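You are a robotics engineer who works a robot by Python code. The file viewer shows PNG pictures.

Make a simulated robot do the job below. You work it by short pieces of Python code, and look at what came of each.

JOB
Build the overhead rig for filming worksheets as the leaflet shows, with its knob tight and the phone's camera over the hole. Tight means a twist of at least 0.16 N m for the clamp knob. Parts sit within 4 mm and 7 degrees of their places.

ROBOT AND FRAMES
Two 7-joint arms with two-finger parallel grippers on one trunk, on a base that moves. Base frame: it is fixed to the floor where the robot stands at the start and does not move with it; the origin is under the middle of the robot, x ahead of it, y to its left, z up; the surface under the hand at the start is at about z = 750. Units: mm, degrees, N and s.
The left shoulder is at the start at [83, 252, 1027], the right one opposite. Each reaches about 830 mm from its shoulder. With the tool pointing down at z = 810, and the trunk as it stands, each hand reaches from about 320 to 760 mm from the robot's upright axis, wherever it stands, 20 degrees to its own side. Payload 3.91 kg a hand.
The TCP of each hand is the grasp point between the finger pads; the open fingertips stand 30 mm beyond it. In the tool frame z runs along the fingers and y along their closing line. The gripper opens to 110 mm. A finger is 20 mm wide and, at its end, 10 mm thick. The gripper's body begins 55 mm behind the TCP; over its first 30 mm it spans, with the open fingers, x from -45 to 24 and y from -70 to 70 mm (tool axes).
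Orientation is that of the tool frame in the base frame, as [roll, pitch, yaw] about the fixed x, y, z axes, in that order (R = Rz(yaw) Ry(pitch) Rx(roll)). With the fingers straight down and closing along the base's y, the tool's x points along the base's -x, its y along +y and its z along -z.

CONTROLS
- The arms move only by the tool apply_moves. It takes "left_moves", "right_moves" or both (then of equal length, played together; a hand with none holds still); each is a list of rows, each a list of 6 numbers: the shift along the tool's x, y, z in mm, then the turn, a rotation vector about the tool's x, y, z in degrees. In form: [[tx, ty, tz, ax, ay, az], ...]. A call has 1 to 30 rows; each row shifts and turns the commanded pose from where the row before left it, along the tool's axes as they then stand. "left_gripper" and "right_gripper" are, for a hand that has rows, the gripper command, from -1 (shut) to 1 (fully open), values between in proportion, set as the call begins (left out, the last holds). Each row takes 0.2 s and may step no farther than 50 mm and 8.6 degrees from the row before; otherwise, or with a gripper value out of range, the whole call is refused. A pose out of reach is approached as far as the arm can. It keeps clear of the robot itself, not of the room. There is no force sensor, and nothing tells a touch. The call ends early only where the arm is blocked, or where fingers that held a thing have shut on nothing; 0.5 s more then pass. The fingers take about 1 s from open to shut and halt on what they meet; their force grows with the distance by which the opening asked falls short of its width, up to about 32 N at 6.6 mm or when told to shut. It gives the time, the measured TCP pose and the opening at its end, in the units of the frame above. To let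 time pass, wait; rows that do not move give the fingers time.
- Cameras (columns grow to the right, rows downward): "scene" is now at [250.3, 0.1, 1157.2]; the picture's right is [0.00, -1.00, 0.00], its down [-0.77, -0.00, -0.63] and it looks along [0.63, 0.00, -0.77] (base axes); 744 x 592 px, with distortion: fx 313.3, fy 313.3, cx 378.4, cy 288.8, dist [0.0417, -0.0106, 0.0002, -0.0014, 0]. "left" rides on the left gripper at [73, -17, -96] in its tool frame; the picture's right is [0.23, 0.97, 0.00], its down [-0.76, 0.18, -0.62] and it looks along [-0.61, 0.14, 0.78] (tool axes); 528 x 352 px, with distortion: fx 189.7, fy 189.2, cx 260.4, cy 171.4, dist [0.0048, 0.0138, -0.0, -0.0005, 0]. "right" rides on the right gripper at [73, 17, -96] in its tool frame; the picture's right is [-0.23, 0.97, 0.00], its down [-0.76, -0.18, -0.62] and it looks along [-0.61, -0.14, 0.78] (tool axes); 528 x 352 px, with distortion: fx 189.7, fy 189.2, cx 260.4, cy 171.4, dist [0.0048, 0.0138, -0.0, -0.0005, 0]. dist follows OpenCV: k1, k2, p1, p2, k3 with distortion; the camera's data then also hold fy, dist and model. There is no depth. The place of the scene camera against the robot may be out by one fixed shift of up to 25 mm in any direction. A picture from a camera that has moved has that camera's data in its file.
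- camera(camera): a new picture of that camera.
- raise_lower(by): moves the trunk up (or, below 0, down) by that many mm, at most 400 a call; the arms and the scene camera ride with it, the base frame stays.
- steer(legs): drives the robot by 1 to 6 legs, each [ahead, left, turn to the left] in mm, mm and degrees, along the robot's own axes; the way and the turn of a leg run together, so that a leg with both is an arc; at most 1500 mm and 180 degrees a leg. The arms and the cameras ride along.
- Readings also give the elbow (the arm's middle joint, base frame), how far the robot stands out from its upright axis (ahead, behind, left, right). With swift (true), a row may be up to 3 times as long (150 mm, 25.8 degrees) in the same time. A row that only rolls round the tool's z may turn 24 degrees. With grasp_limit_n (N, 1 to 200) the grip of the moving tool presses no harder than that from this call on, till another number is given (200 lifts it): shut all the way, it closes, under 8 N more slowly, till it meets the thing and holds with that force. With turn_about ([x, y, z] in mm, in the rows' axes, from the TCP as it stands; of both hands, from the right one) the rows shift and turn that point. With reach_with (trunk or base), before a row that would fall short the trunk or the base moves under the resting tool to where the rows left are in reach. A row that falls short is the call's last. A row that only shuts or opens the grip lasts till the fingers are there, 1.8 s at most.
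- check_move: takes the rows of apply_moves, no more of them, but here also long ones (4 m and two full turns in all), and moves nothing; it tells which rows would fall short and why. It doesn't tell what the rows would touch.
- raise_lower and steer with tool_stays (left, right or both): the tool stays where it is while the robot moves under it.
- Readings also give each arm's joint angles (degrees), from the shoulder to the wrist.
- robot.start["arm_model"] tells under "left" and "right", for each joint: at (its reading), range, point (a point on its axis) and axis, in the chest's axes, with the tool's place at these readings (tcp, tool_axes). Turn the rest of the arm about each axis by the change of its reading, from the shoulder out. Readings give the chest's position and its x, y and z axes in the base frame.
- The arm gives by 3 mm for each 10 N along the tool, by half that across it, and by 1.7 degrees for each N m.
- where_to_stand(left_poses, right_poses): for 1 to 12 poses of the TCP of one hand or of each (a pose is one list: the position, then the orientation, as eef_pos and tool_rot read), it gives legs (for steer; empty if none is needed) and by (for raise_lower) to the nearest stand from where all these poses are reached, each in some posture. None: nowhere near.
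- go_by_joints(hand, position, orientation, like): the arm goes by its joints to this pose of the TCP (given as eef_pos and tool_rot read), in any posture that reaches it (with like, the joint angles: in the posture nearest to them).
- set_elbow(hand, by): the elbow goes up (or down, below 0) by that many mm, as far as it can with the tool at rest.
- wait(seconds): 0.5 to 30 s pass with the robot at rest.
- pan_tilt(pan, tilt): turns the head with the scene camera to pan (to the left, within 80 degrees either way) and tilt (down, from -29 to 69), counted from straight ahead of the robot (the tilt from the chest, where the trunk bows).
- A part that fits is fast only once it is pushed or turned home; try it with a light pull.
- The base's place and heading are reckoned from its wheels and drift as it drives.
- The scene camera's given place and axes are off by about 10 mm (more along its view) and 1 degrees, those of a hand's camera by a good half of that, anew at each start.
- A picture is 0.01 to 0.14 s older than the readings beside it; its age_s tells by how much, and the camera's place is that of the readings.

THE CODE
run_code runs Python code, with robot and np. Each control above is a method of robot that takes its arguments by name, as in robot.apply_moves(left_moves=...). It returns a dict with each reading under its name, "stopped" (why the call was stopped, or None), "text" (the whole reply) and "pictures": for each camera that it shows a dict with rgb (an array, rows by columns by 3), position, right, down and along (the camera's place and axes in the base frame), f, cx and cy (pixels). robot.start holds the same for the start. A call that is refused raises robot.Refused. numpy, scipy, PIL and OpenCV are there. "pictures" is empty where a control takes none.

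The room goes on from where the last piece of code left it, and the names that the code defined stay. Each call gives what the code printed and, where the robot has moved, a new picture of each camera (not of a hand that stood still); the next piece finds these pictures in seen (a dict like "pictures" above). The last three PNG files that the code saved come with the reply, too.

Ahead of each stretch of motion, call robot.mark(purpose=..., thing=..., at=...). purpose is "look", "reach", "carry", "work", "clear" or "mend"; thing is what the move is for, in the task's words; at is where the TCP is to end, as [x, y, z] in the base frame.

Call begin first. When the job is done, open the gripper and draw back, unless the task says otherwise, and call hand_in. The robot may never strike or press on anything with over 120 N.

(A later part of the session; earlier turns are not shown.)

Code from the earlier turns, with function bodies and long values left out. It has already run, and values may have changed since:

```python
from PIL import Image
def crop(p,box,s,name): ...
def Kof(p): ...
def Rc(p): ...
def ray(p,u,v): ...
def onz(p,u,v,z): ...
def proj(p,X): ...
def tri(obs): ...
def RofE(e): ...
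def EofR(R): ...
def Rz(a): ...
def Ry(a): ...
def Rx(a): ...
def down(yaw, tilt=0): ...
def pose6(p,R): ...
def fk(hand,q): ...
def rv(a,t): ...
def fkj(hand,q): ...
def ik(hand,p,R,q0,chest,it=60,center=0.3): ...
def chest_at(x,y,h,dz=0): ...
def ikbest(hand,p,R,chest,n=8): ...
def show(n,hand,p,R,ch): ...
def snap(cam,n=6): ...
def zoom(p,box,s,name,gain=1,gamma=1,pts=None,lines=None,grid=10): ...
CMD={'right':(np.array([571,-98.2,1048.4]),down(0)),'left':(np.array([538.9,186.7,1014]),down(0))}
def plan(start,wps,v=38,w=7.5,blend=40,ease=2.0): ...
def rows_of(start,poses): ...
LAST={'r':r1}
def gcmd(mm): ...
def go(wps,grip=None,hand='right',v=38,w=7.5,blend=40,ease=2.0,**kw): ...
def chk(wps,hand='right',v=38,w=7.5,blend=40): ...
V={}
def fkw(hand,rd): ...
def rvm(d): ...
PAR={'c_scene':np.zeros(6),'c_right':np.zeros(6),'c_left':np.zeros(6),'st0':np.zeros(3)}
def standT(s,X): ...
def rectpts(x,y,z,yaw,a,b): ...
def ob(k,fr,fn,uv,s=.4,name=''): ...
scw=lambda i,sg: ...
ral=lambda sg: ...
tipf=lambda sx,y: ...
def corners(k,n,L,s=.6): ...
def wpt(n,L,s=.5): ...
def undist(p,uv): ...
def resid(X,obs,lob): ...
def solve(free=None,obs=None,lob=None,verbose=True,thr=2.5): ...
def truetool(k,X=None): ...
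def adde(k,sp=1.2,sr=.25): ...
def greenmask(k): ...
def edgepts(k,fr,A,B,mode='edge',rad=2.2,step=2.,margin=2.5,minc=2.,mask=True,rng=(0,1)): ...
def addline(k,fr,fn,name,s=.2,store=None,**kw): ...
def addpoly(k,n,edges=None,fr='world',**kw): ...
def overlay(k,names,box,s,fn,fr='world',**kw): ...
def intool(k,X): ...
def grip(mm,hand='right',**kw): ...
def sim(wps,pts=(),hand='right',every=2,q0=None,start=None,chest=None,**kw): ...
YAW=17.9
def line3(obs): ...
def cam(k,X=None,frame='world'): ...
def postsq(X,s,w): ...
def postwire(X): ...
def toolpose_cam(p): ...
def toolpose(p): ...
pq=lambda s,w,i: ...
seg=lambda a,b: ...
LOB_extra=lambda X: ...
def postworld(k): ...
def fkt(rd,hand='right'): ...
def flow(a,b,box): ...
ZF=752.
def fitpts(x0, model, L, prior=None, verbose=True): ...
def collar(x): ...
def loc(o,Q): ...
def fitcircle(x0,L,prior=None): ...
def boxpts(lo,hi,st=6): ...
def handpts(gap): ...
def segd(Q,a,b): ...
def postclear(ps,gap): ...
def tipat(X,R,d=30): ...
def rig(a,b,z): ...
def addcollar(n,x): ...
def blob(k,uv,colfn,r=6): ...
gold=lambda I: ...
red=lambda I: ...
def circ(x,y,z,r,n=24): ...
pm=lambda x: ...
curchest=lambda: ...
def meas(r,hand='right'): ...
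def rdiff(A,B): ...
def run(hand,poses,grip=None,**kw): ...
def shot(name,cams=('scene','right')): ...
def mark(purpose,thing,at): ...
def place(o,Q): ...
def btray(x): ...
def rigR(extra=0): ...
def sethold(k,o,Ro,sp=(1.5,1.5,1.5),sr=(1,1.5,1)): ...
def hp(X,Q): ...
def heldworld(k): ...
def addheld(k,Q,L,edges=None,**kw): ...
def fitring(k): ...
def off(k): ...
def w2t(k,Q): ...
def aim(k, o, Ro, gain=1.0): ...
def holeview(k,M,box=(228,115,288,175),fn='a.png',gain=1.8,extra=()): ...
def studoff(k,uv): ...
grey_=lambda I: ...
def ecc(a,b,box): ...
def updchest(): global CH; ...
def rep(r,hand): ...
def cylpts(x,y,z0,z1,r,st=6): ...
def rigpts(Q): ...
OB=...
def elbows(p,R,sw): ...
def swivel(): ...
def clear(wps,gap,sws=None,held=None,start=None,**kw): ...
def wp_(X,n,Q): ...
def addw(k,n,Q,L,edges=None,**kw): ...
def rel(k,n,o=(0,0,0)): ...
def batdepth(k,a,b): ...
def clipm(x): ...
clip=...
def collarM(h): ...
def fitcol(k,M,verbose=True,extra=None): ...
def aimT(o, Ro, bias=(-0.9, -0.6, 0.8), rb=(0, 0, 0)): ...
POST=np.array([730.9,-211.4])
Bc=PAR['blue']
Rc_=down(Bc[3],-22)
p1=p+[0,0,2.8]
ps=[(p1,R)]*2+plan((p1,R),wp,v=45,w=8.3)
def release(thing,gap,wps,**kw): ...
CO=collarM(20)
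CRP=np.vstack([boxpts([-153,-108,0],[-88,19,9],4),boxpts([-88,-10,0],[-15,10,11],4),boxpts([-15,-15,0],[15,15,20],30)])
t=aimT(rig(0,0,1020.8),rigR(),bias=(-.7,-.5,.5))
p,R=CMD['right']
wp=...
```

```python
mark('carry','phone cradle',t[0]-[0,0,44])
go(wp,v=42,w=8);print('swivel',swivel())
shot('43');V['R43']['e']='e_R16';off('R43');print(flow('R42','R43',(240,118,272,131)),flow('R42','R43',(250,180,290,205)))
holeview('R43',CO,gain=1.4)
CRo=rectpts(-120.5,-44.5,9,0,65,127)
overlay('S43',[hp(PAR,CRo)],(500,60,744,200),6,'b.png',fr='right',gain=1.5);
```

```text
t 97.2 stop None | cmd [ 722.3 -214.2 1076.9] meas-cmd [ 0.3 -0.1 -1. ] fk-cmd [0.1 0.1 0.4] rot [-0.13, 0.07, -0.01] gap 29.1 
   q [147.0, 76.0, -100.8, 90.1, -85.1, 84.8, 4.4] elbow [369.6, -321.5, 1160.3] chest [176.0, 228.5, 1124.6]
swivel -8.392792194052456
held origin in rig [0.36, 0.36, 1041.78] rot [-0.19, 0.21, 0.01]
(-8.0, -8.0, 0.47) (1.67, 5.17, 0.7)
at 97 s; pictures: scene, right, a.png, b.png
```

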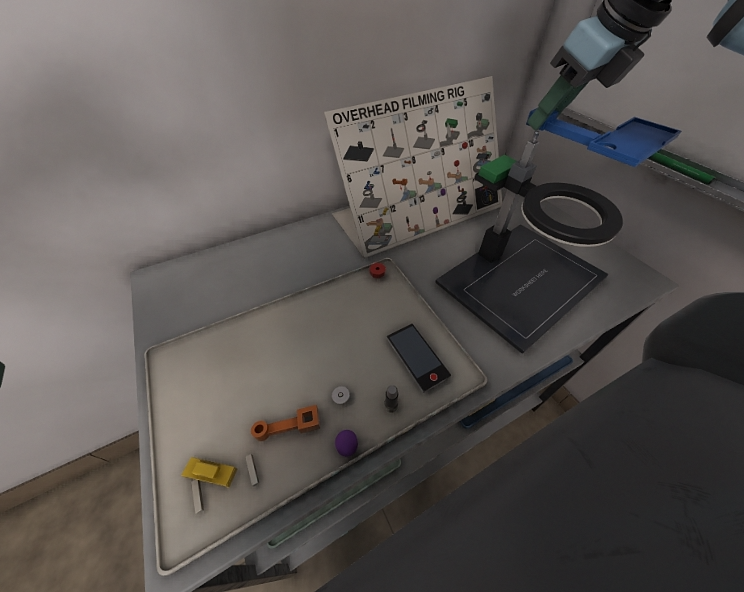

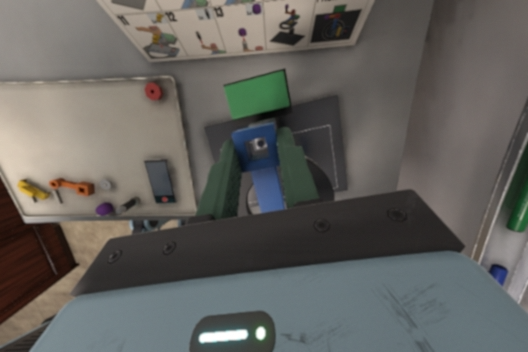

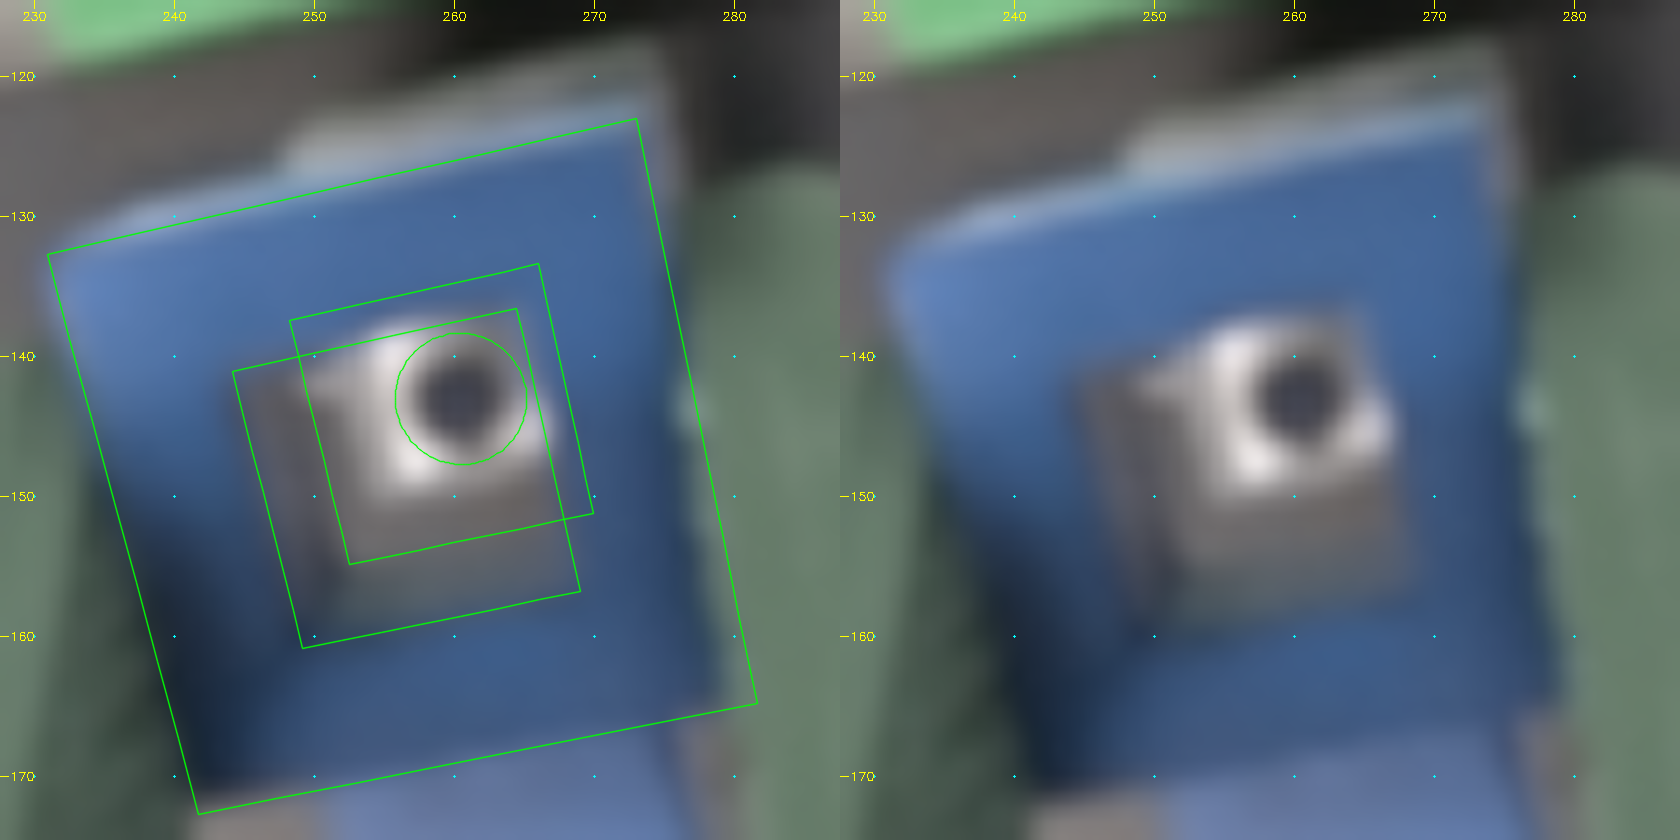

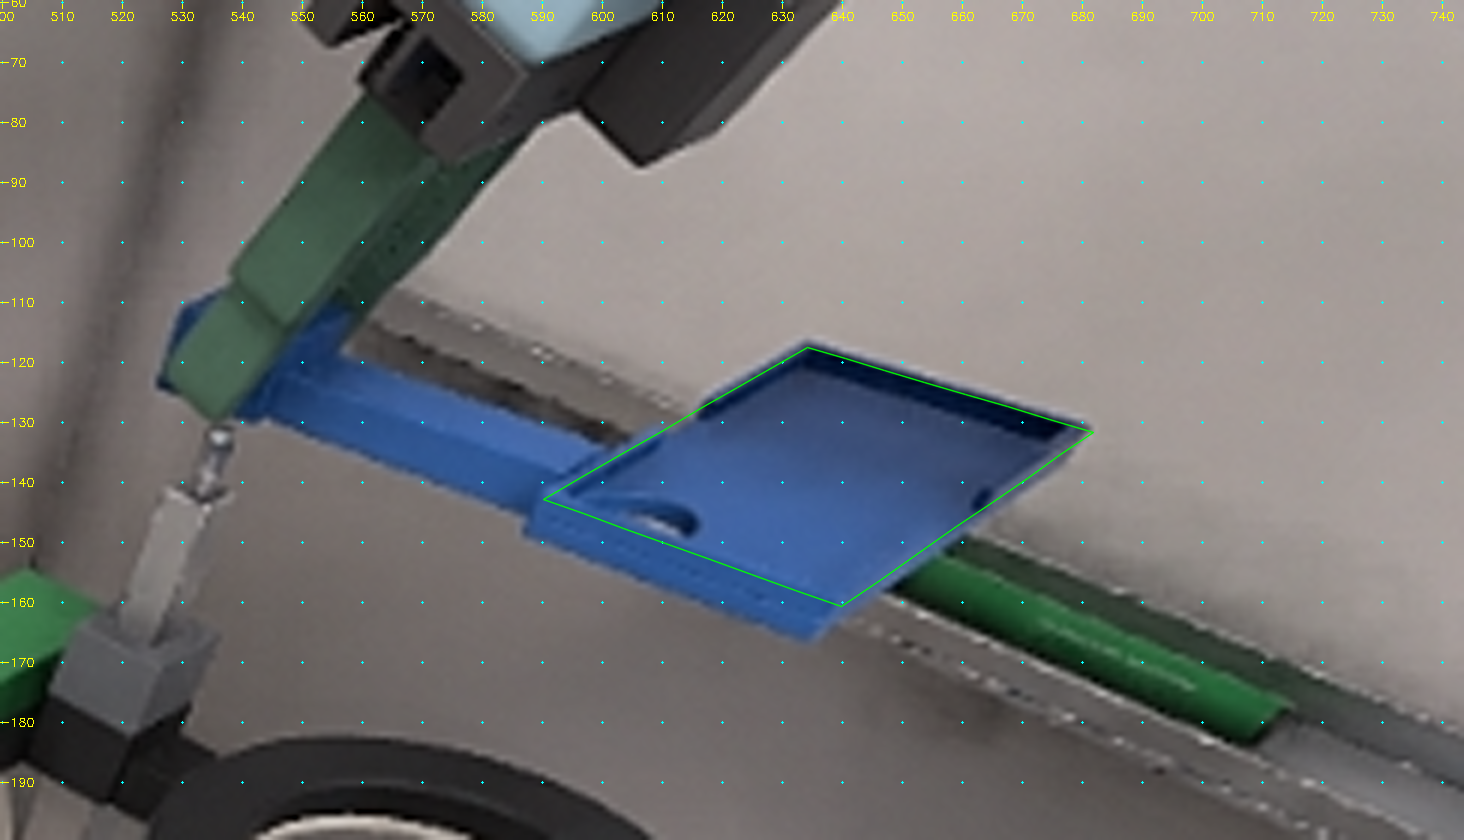

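```python
d=studoff('R43',(260.3,142.9))
p,R=CMD['right'];dd=Rz(YAW)@[d[0],d[1],0]
run('right',[(p+dd+[0,0,-z],R) for z in(3,10,17,21,23.5,26,28.5)])
shot('44');V['R44']['e']='e_R16';off('R44');holeview('R44',CO,gain=1.4)
```

```text
stud rel. to hole (rig axes) [-0.23, -0.3, -8.08] stud [ 731.  -211.3 1033.7]
t 98.9 stop None | cmd [ 722.1 -214.5 1048.4] meas-cmd [ 0.1 -0.1  0.4] fk-cmd [-0.7 -0.3  0.1] rot [-0.13, 0.07, 0.09] gap 29.1 
   q [144.0, 77.6, -101.5, 92.1, -86.1, 81.3, 4.6] elbow [362.8, -321.6, 1149.7] chest [176.0, 228.5, 1124.6]
held origin in rig [-0.3, -0.02, 1013.47] rot [-0.21, 0.26, 0.08]
at 99 s; pictures: scene, right, a.png
```

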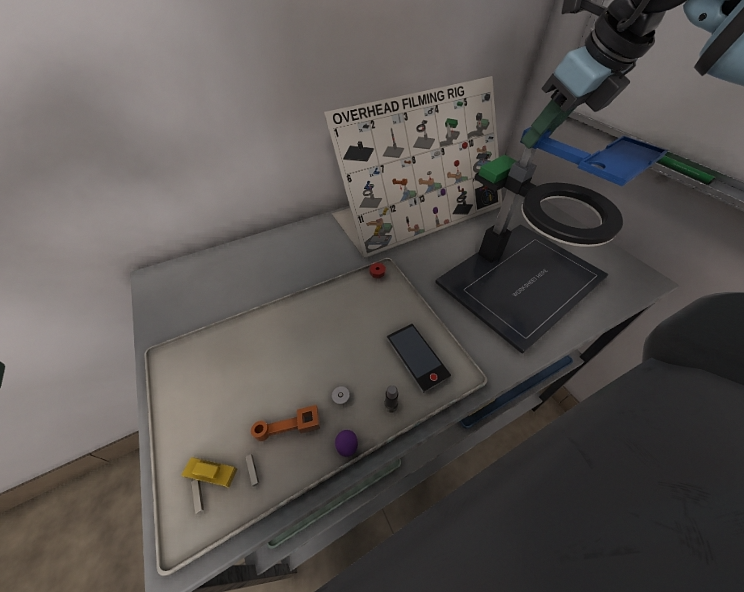

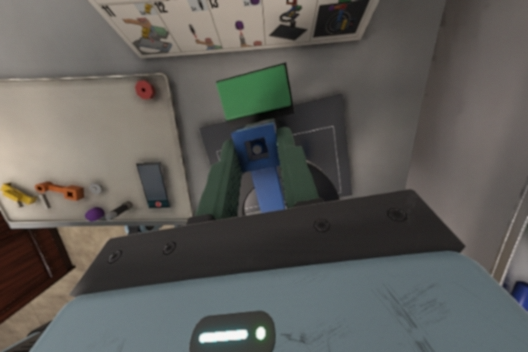

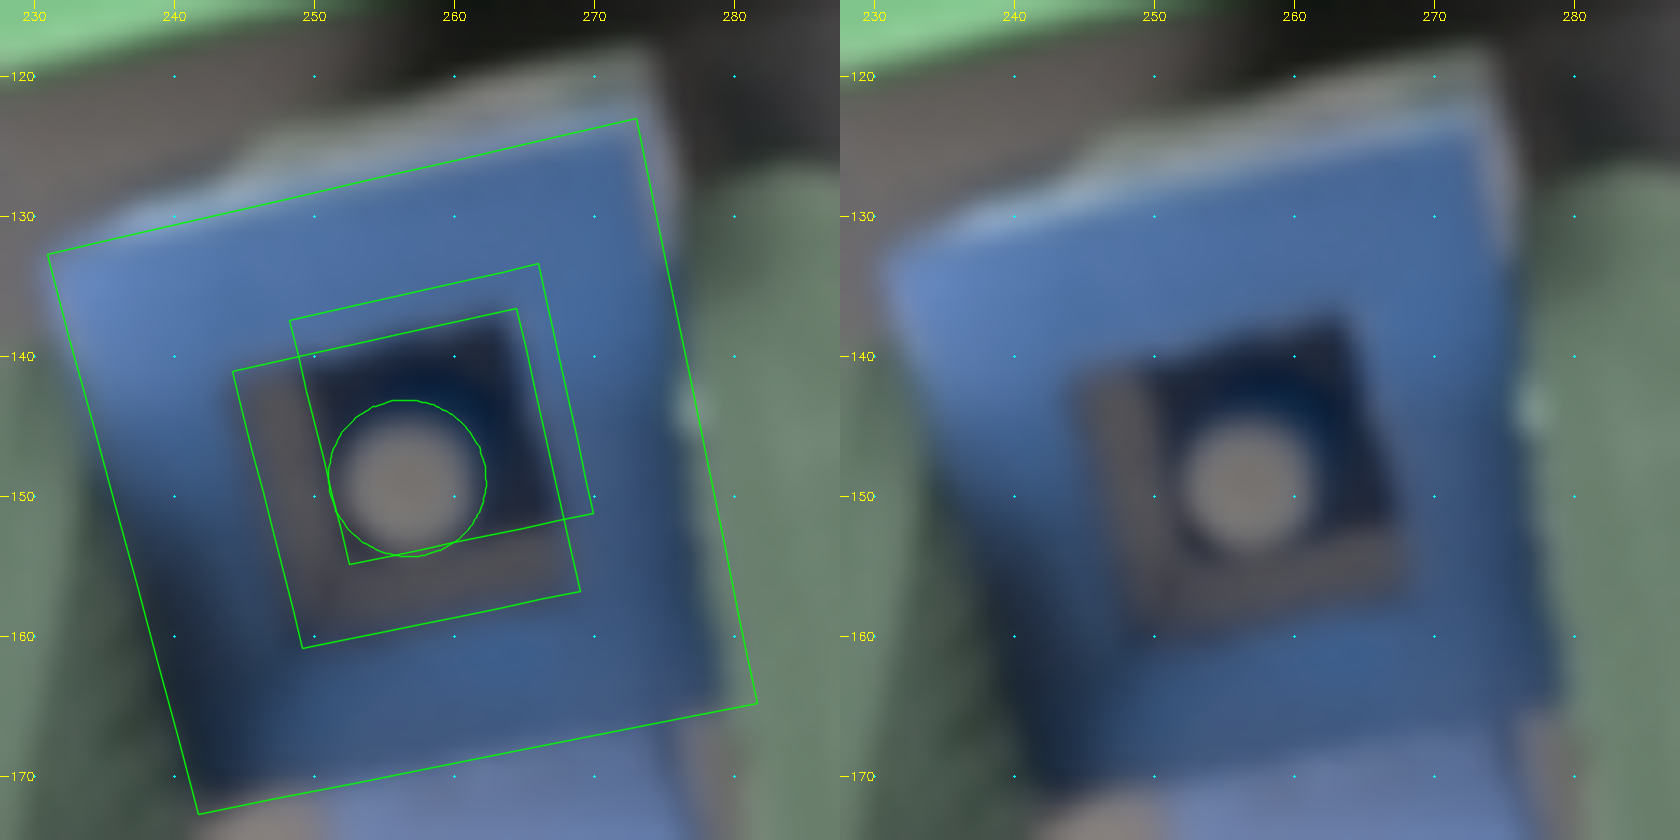

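```python
p,R=CMD['right']
go([(p+[0,0,-15],R,8),(p+[0.1,0,-30],R),(p+[0.1,0,-40.3],R,4)],v=12,blend=2)
shot('45');V['R45']['e']='e_R16';off('R45');print('ring',ecc('S38','S45',(540,212,630,248)))
ZC=976.4
OB['cradle']=rigpts(np.vstack([CRP,boxpts([-15,-15,0],[15,15,20],3)])+[0,0,ZC])
Oc=PAR['orange'];Ro_=down(Oc[3]-90,-15)
wp=[tipat(rig(-30,0,1045),down(-158,-22)),tipat([640,-80,1035],down(-135,-20)),tipat([535,225,850],Ro_),tipat([Oc[0],Oc[1],805],Ro_),tipat([Oc[0],Oc[1]+.6,758.5],Ro_)+(18,)]
q=sim(wp,every=4,v=45);clear(wp,44);chk(wp,v=45)
R2_=down(YAW-90,-15);wp2=[tipat([Oc[0],Oc[1],815],Ro_),tipat([640,20,1020],down(-82,-15)),tipat(rig(-5,40,1070),R2_),tipat(rig(0,0,1065),R2_),tipat(rig(0,0,1003),R2_)]
sim(wp2,start=wp[-1][:2],q0=q,every=3);clear(wp2,30,start=wp[-1][:2])
```

```text
t 100.6 stop None | cmd [ 722.2 -214.5 1008.1] meas-cmd [0.3 0.  4.7] fk-cmd [-0.7  0.8  3.8] rot [-0.09, -0.34, 0.05] gap 29.1 
   q [139.8, 79.2, -102.4, 94.3, -87.7, 75.8, 5.2] elbow [359.4, -325.7, 1142.2] chest [175.6, 228.8, 1124.7]
held origin in rig [0.08, 0.39, 976.25] rot [-0.26, -0.2, 0.08]
ring (0.02, -1.09, 0.975)
0 e0 [136.  80. -96.  94. -88.  78.   4.] el [ 360. -328. 1138.] wr [ 650. -239. 1194.]
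4 e0 [129.  80. -79. 111. -81.  89.   1.] el [ 359. -328. 1137.] wr [ 595. -160. 1243.]
8 e0 [119.  67. -79. 127. -86.  81.   9.] el [ 426. -291. 1122.] wr [ 564.  -19. 1172.]
12 e0 [ 111.   42.  -87.  127. -100.   76.   15.] el [ 521. -182. 1083.] wr [ 536.  126. 1087.]
16 e0 [ 102.   28.  -96.  118. -114.   71.   18.] el [ 540. -107. 1026.] wr [514. 198. 989.]
18 e0 [ 100.   28.  -97.  117. -116.   69.   18.] el [ 537. -106. 1015.] wr [514. 198. 971.]
hand {'fing/post': 15, 'body/post': 36, 'fing/ring': 25, 'fing/ball': 18, 'fing/bat': 32, 'fing/stack': 7, 'fing/cradle': 7}
  swivel -18 arm clearance 24 at 46/59
  swivel -3 arm clearance 49 at 58/59
  swivel 12 arm clearance 99 at 58/59
19 rows: every row is in reach
0 e0 [ 101.   28.  -96.  118. -115.   70.   18.] el [ 538. -107. 1019.] wr [514. 198. 980.]
3 e0 [ 110.   36.  -90.  123. -102.   75.   10.] el [ 534. -151. 1071.] wr [ 537.  157. 1063.]
6 e0 [116.  49. -85. 122. -87.  79. -10.] el [ 500. -217. 1109.] wr [ 581.   80. 1130.]
9 e0 [122.  58. -80. 113. -75.  88. -30.] el [ 468. -254. 1134.] wr [ 625.    4. 1197.]
12 e0 [128.  62. -79.  99. -70.  98. -52.] el [ 445. -274. 1149.] wr [ 669.  -85. 1245.]
15 e0 [133.  63. -83.  79. -72. 107. -75.] el [ 438. -278. 1162.] wr [ 711. -183. 1271.]
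18 e0 [134.  60. -89.  58. -75. 109. -98.] el [ 451. -265. 1168.] wr [ 748. -266. 1252.]
20 e0 [131.  62. -91.  61. -75. 104. -98.] el [ 446. -273. 1154.] wr [ 748. -266. 1216.]
hand {'fing/post': 7, 'fing/ball': 22, 'fing/stack': 23, 'fing/cradle': 4}
  swivel -18 arm clearance 24 at 10/60
  swivel -3 arm clearance 50 at 0/60
  swivel 12 arm clearance 101 at 0/60
at 101 s; pictures: scene, right
```

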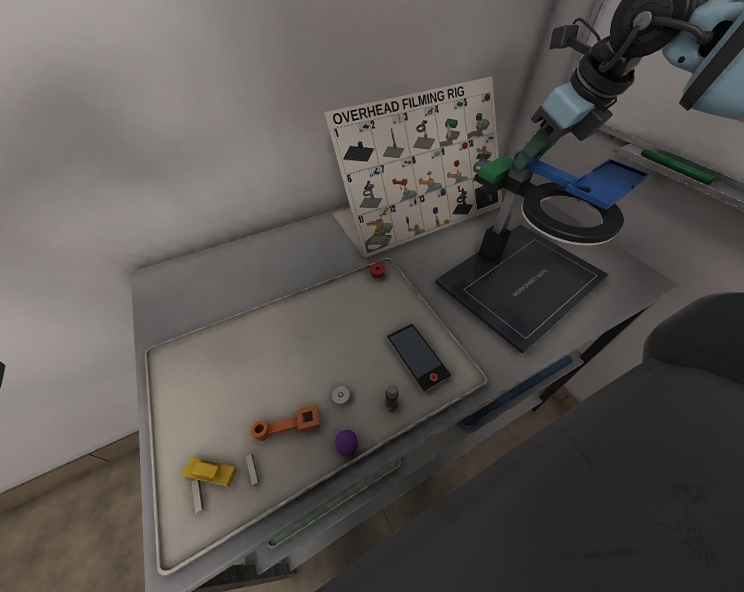

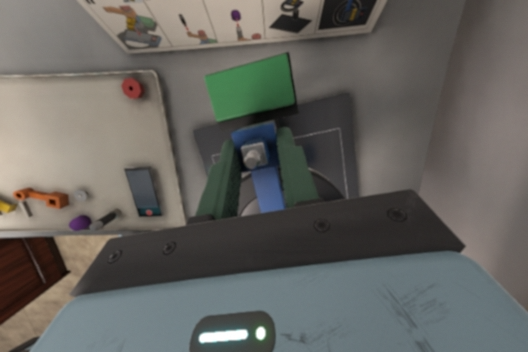

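```python
release('phone cradle',44,wp[:1],v=35)
shot('46')
mark('reach','mic arm',wp[-1][0])
go(wp[1:],v=45);print('swivel',swivel())
shot('47')
overlay('R47',['orange_o','orange_i'],(120,0,420,220),5,'a.png',gain=1.3,gamma=.8);
```

```text
t 102.5 stop None | cmd [ 691.9 -224.8 1072.8] meas-cmd [0.2 1.5 1. ] fk-cmd [-0.4  1.2  1.5] rot [-0.05, -0.13, -0.19] gap 43.7 
   q [144.7, 81.7, -96.1, 95.3, -84.6, 87.0, 0.5] elbow [342.1, -333.2, 1148.6] chest [176.0, 228.6, 1124.6]
t 106.5 stop None | cmd [520.1 247.  787.5] meas-cmd [ 1.   0.1 -0.8] fk-cmd [-0.4 -0.5 -0.4] rot [-0.09, 0.11, -0.31] gap 43.7 
   q [114.6, 24.2, -112.6, 117.0, -111.5, 56.6, 24.5] elbow [552.5, -83.7, 1078.9] chest [176.0, 228.6, 1124.5]
swivel 10.86794053332679
at 107 s; pictures: scene, right, a.png
```

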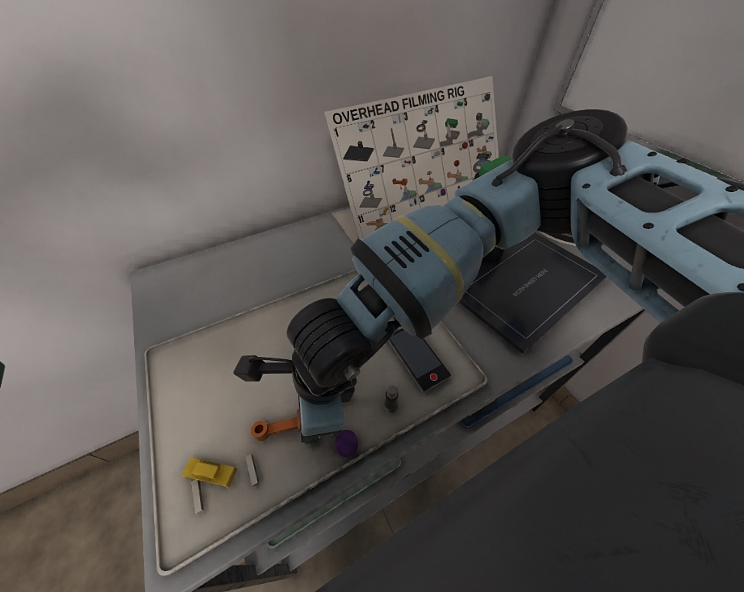

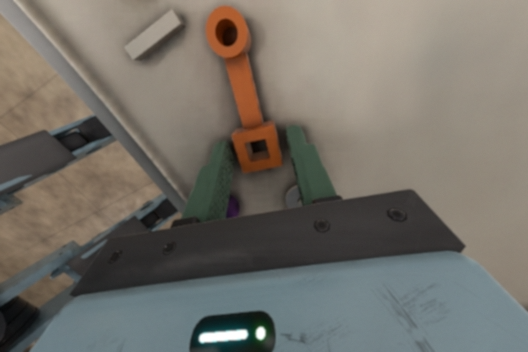

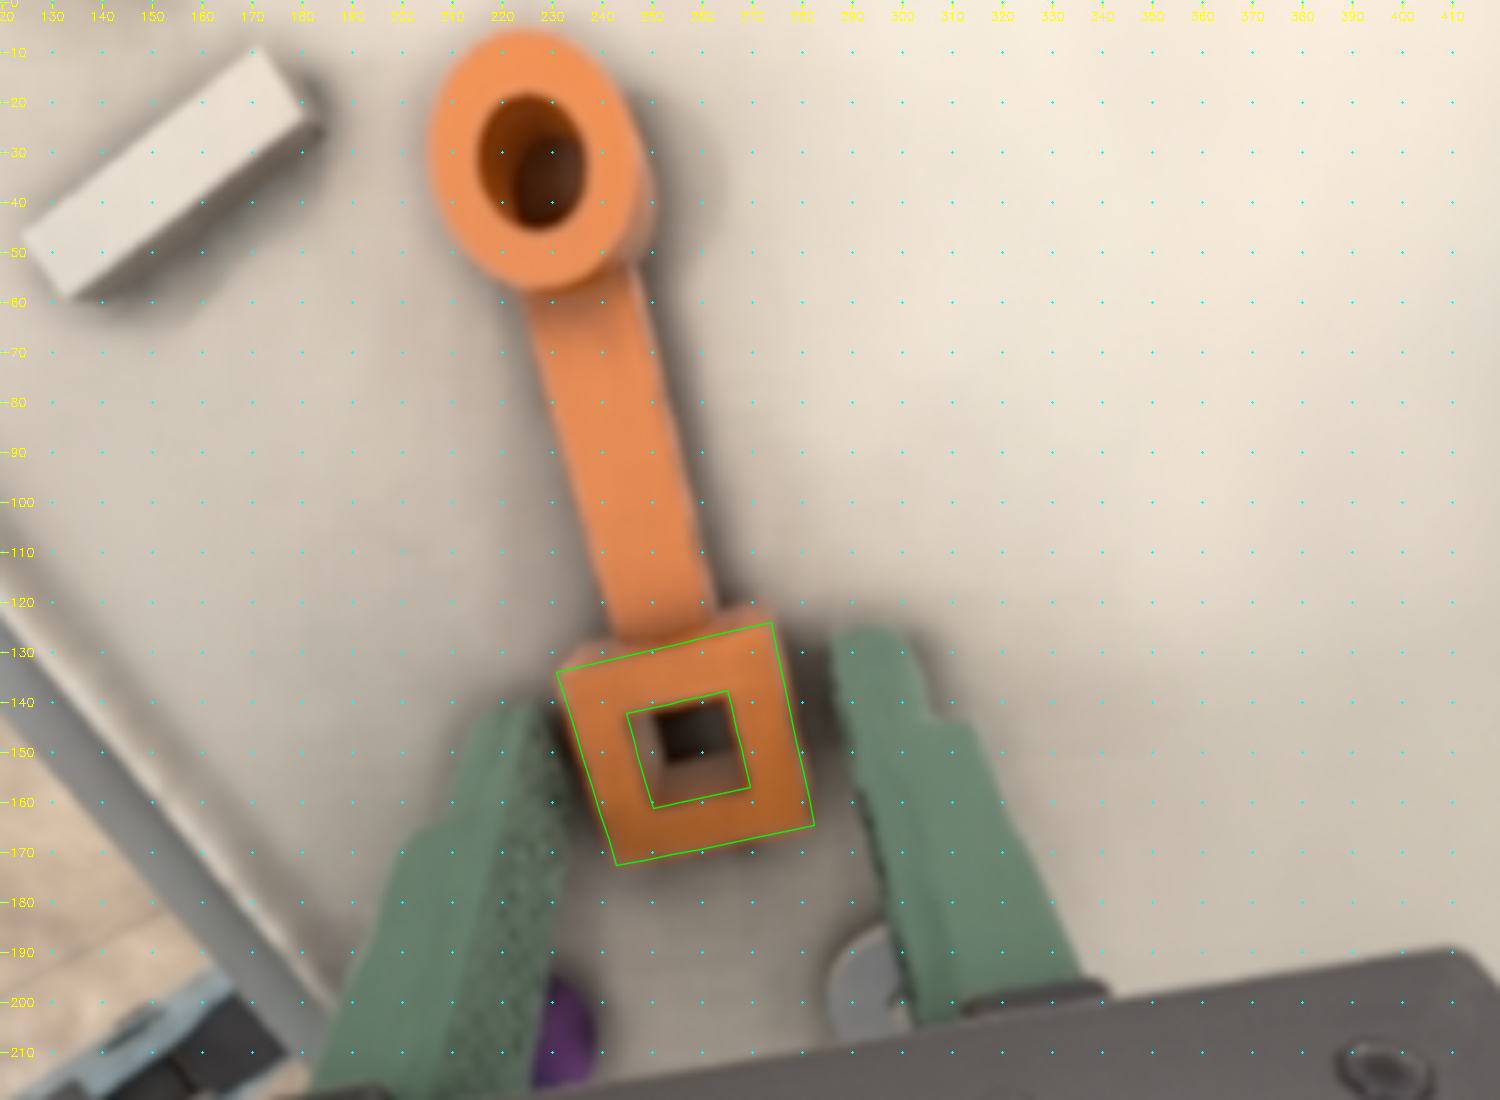

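```python
so=tri([(cam('R47'),226,32),(cam('R41'),208.4,85.2),(cam('R36'),405.7,107.5),(cam('S12'),352.1,394.9),(cam('S5'),113.6,417.3)]);print(so,Rz(-83)@(so[0]-[Oc[0],Oc[1],ZF]))
fitcircle([*so[0],6],[('R47',215,30),('R47',237,34),('R47',225,18.2),('R47',227,45.8)],prior=[9,9,.01,9])
grip(0)
shot('48')
sethold('R48',[Oc[0],Oc[1],ZF],Rz(Oc[3]+90),(1.2,1,.8),(.4,.4,.7))
fitcol('R48',CO)
OAP=np.vstack([boxpts([15,-7,0],[60,7,10],4),cylpts(68,0,0,24,12,4),boxpts([-15,-15,0],[15,15,20],30)])
t=aimT(rig(-.4,0,1020.8),rigR(90),bias=(-.3,-.3,.3));print(t[0],rdiff(t[1],R2_))
p,R=CMD['right']
wp=[(p+[0,0,60],R),tipat([640,20,1020],down(-82,-15)),(t[0]+Rz(YAW)@[-8,45,44],t[1]),(t[0]+[0,0,40],t[1]),(t[0]+[0,0,18],t[1],16),t+(8,)]
clear(wp,30,held=hp(PAR,OAP));chk(wp,v=42)
assert 28<LAST['r']['right_finger_gap']<30.5
mark('carry','mic arm',t[0]-[0,0,24])
go(wp[:-1],v=42);print('swivel',swivel())
shot('49');V['R49']['e']='e_R16';off('R49');holeview('R49',CO,gain=1.4)
```

```text
(array([529.6, 323.5, 772.5]), [array([ 0.1, -0.2]), array([-0.2,  0.6]), array([-0.6,  0.5]), array([-0.,  0.]), array([-0.2, -0. ])]) [69.9 -0.  20.5]
[529.43, 323.33, 772.51, 6.13] rms 0.01
t 107.1 stop None | cmd [520.1 247.  787.5] meas-cmd [ 0.1  0.1 -1.4] fk-cmd [-0.1 -1.1 -0.6] rot [-0.09, 0.11, -0.01] gap 29.3 
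   q [114.6, 24.3, -112.6, 116.9, -111.2, 56.5, 23.9] elbow [550.3, -85.3, 1080.7] chest [176.0, 228.6, 1124.5]
rms 0.46 18
  h [-2.05, -0.44, 35.83, -0.09, -0.01, -0.24] +- [0.44, 0.21, 0.63, 0.37, 0.37, 0.6]
  bad: []
['h2', 'h3', 'h0', 'h1', 'h0', 'h1']
[ 733.6 -217.9 1055.7] [-0.2, 0.17, 0.21]
hand {'fing/post': 10, 'held/post': 9, 'fing/ball': 22, 'held/ball': 31, 'held/bars': 17, 'fing/cradle': 28, 'held/cradle': 24}
  swivel -4 arm clearance 46 at 0/59
  swivel 11 arm clearance 96 at 0/59
  swivel 26 arm clearance 102 at 0/59
21 rows: every row is in reach
t 111.4 stop None | cmd [ 733.6 -217.9 1073.7] meas-cmd [ 0.4 -0.8 -0.7] fk-cmd [-0.2  0.   0.9] rot [-0.21, -0.2, -0.04] gap 29.2 
   q [139.0, 59.5, -96.5, 57.6, -72.3, 107.5, -98.0] elbow [447.4, -262.0, 1178.6] chest [175.4, 227.1, 1122.6]
swivel -4.893654319902447
held origin in rig [-0.63, 0.16, 1038.28] rot [0.0, 0.29, 89.98]
at 111 s; pictures: scene, right, a.png
```

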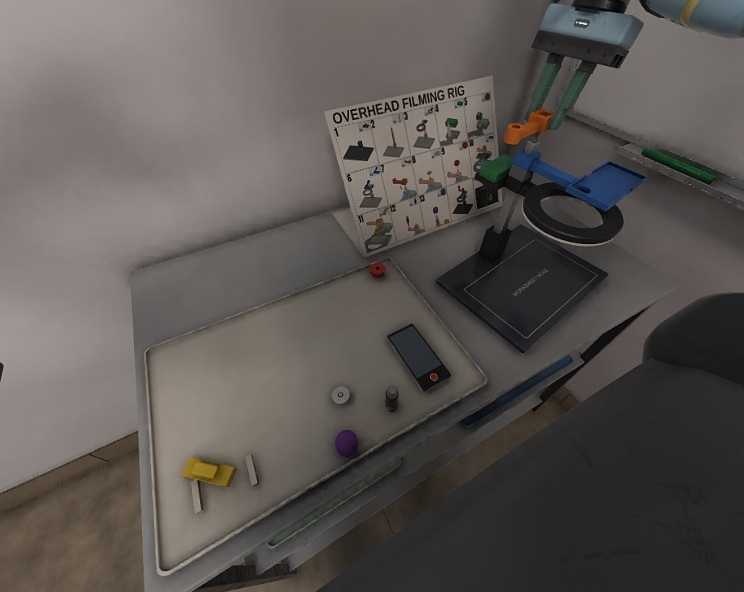

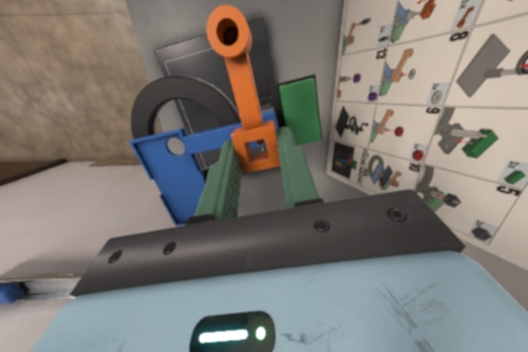

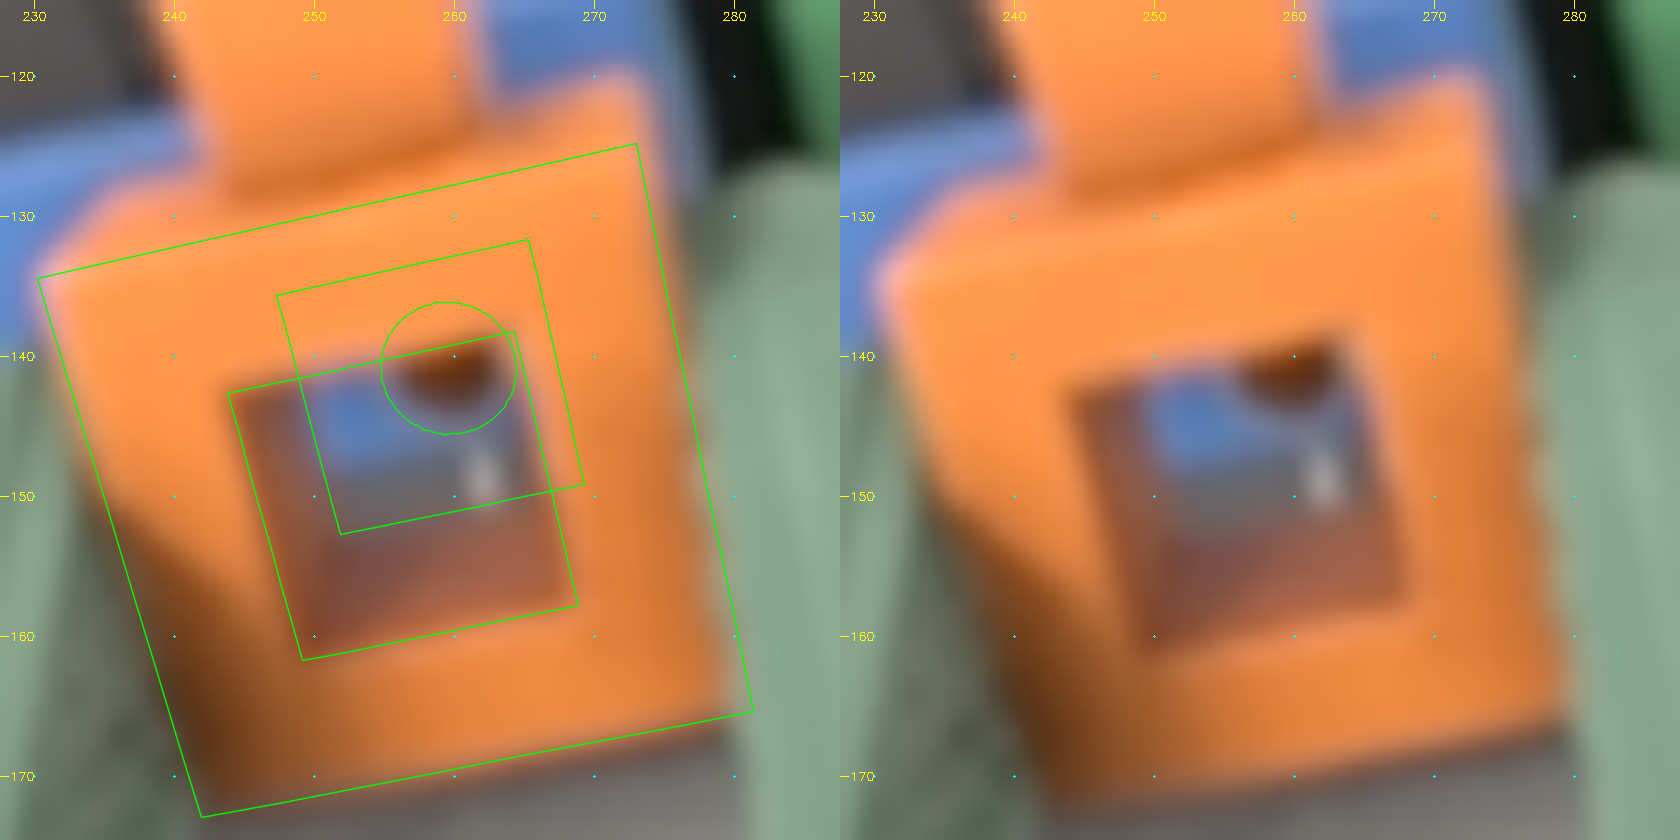

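```python
d=studoff('R49',(259.5,140.1))
p,R=CMD['right'];dd=Rz(YAW)@[d[0],d[1],0]
run('right',[(p+dd+[0,0,-z],R) for z in(3,9,15,18,20.5,23,25)])
shot('50');V['R50']['e']='e_R16';off('R50');holeview('R50',CO,gain=1.2)
```

```text
stud rel. to hole (rig axes) [0.75, 0.48, -4.58] stud [ 730.8 -210.8 1033.7]
t 112.9 stop None | cmd [ 734.2 -217.2 1048.7] meas-cmd [-0.8 -0.   1.2] fk-cmd [-1.  -0.5  1.7] rot [-0.18, -0.3, -0.06] gap 29.2 
   q [137.3, 60.9, -98.4, 60.0, -71.4, 103.9, -97.9] elbow [445.1, -267.2, 1171.4] chest [175.4, 227.6, 1124.5]
held origin in rig [-0.43, 0.64, 1014.22] rot [-0.07, 0.29, 89.91]
at 113 s; pictures: scene, right, a.png
```

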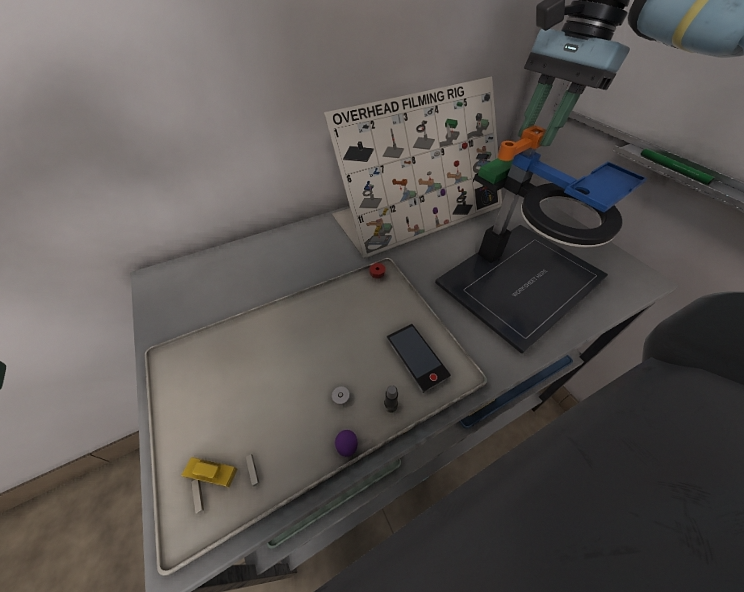

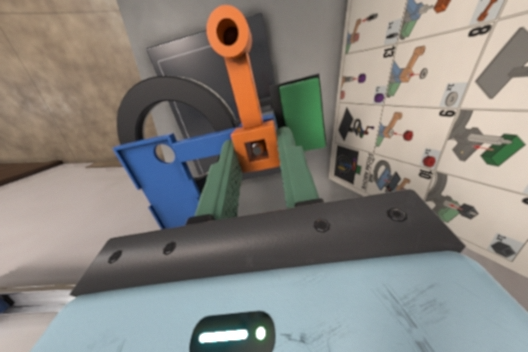

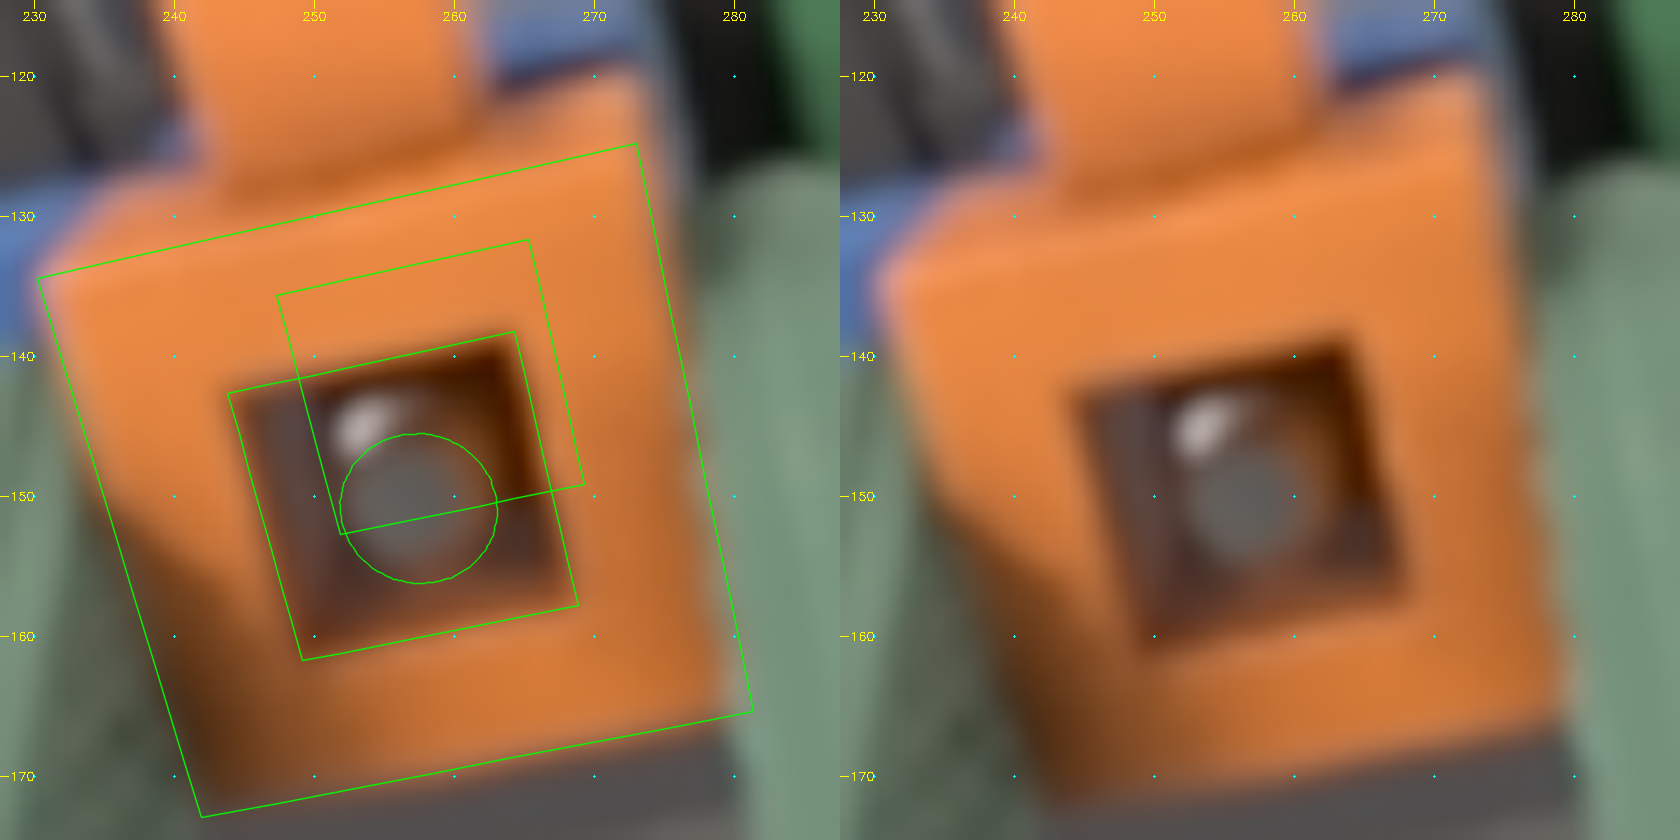

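```python
def dz(): return fkt(LAST['r'])[0][2]-CMD['right'][0][2]
p,R=CMD['right']
run('right',[(p+[0,0,-z],R) for z in(2,4.5)])
if dz()<3:
    run('right',[(p+[0,0,-z],R) for z in(8,13,17,20,22)])
shot('51');V['R51']['e']='e_R16';off('R51');holeview('R51',CO,gain=1.2)
print('ring',ecc('S38','S51',(540,215,630,248)),'cradle',ecc('S45','S51',(575,155,655,212)),ecc('S45','S50',(575,155,655,212)))
```

```text
t 113.6 stop None | cmd [ 734.2 -217.2 1044.2] meas-cmd [ 0.2 -0.7 -0.9] fk-cmd [-0.5  0.2 -0.5] rot [-0.24, -0.11, -0.01] gap 29.2 
   q [136.6, 61.0, -98.5, 60.3, -71.4, 103.3, -98.0] elbow [445.4, -268.0, 1169.0] chest [175.5, 227.7, 1124.4]
t 114.8 stop None | cmd [ 734.2 -217.2 1026.7] meas-cmd [0.5 0.6 6.4] fk-cmd [-0.8 -0.6  6.1] rot [0.03, -0.63, 0.13] gap 29.2 
   q [135.2, 61.8, -98.2, 61.2, -71.4, 101.6, -98.2] elbow [442.4, -270.0, 1163.9] chest [174.5, 227.4, 1125.2]
held origin in rig [0.38, 0.69, 996.0] rot [-0.45, 0.18, 90.08]
ring (-1.45, 0.3, 0.965) cradle (-1.67, 1.61, 0.932) (-1.23, 2.17, 0.892)
at 115 s; pictures: scene, right, a.png
```

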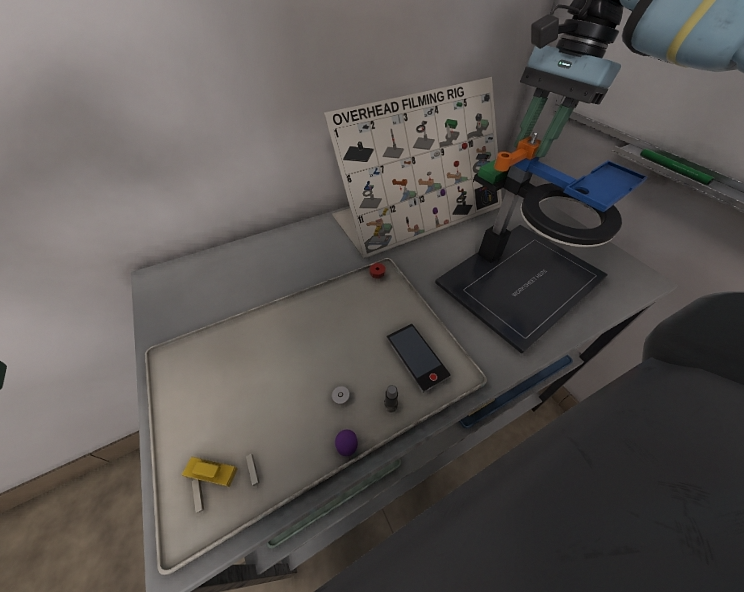

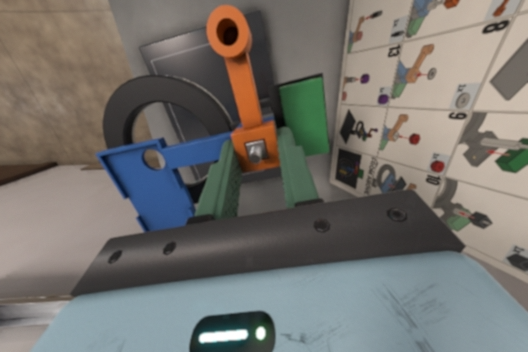

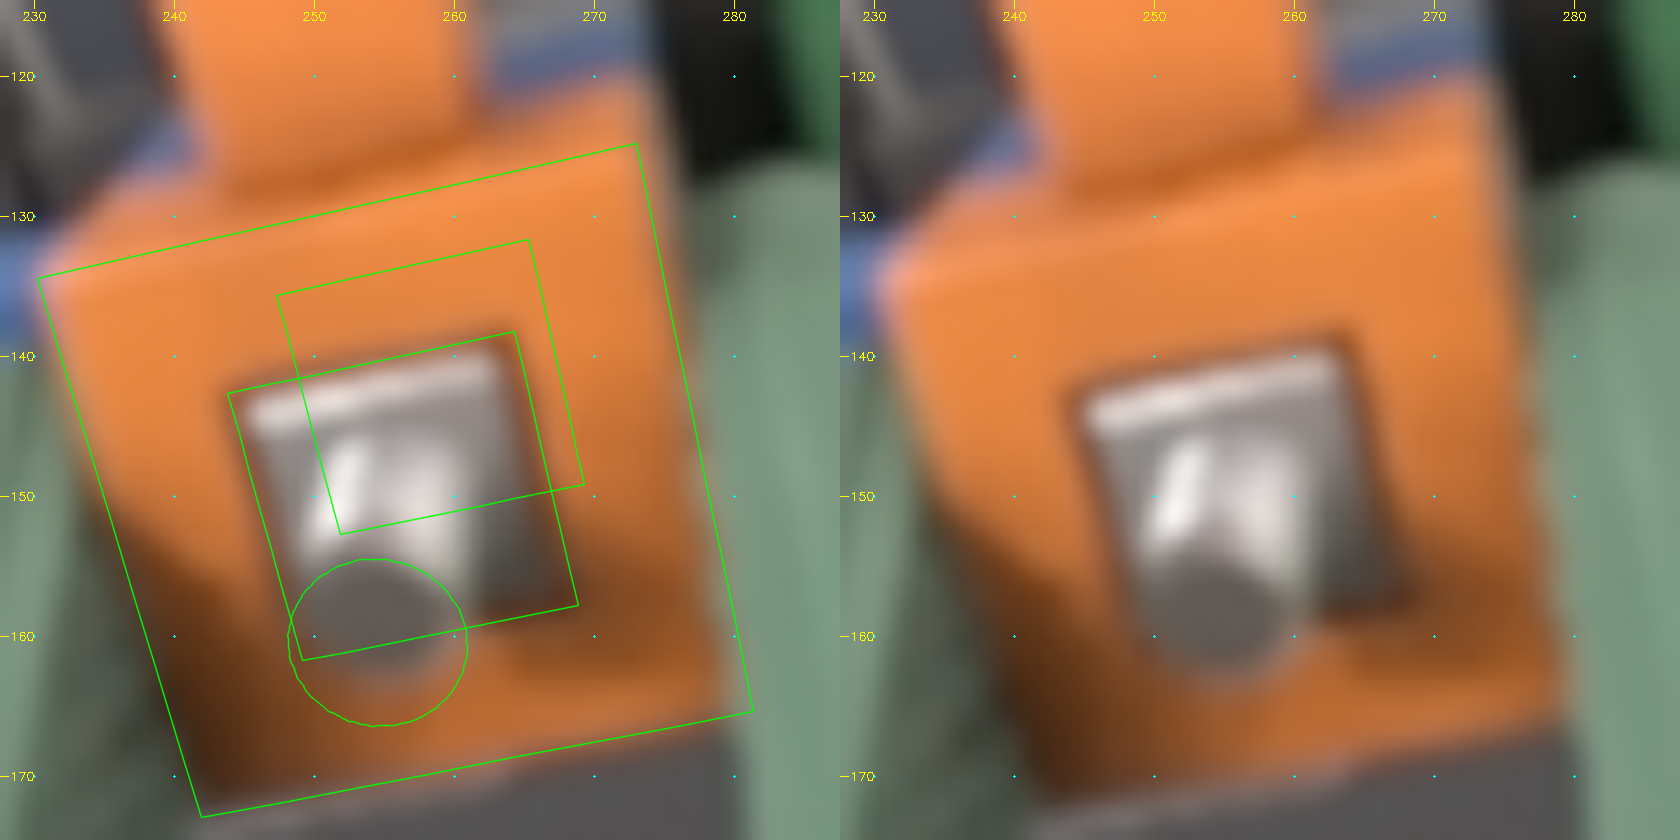

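```python
ims=[zoom(V['R41'],(25,88,89,144),12,None,gain=1.3),zoom(V['R36'],(464,184,528,240),12,None,gain=1.3),zoom(V['R27'],(212,166,276,222),12,None,gain=1.3),zoom(V['R14'],(70,200,134,256),12,None,gain=1.3)]
Image.fromarray(np.vstack([np.hstack(ims[:2]),np.hstack(ims[2:])])).save('a.png')
ims=[zoom(V['R31'],(18,10,82,66),12,None,gain=1.5),zoom(V['R19'],(88,62,152,118),12,None,gain=1.5),zoom(V['R8'],(300,88,364,144),12,None,gain=1.5),zoom(V['S5'],(322,244,386,300),12,None,gain=1.9)]
Image.fromarray(np.vstack([np.hstack(ims[:2]),np.hstack(ims[2:])])).save('b.png')
```

```text
at 115 s; pictures: a.png, b.png
```

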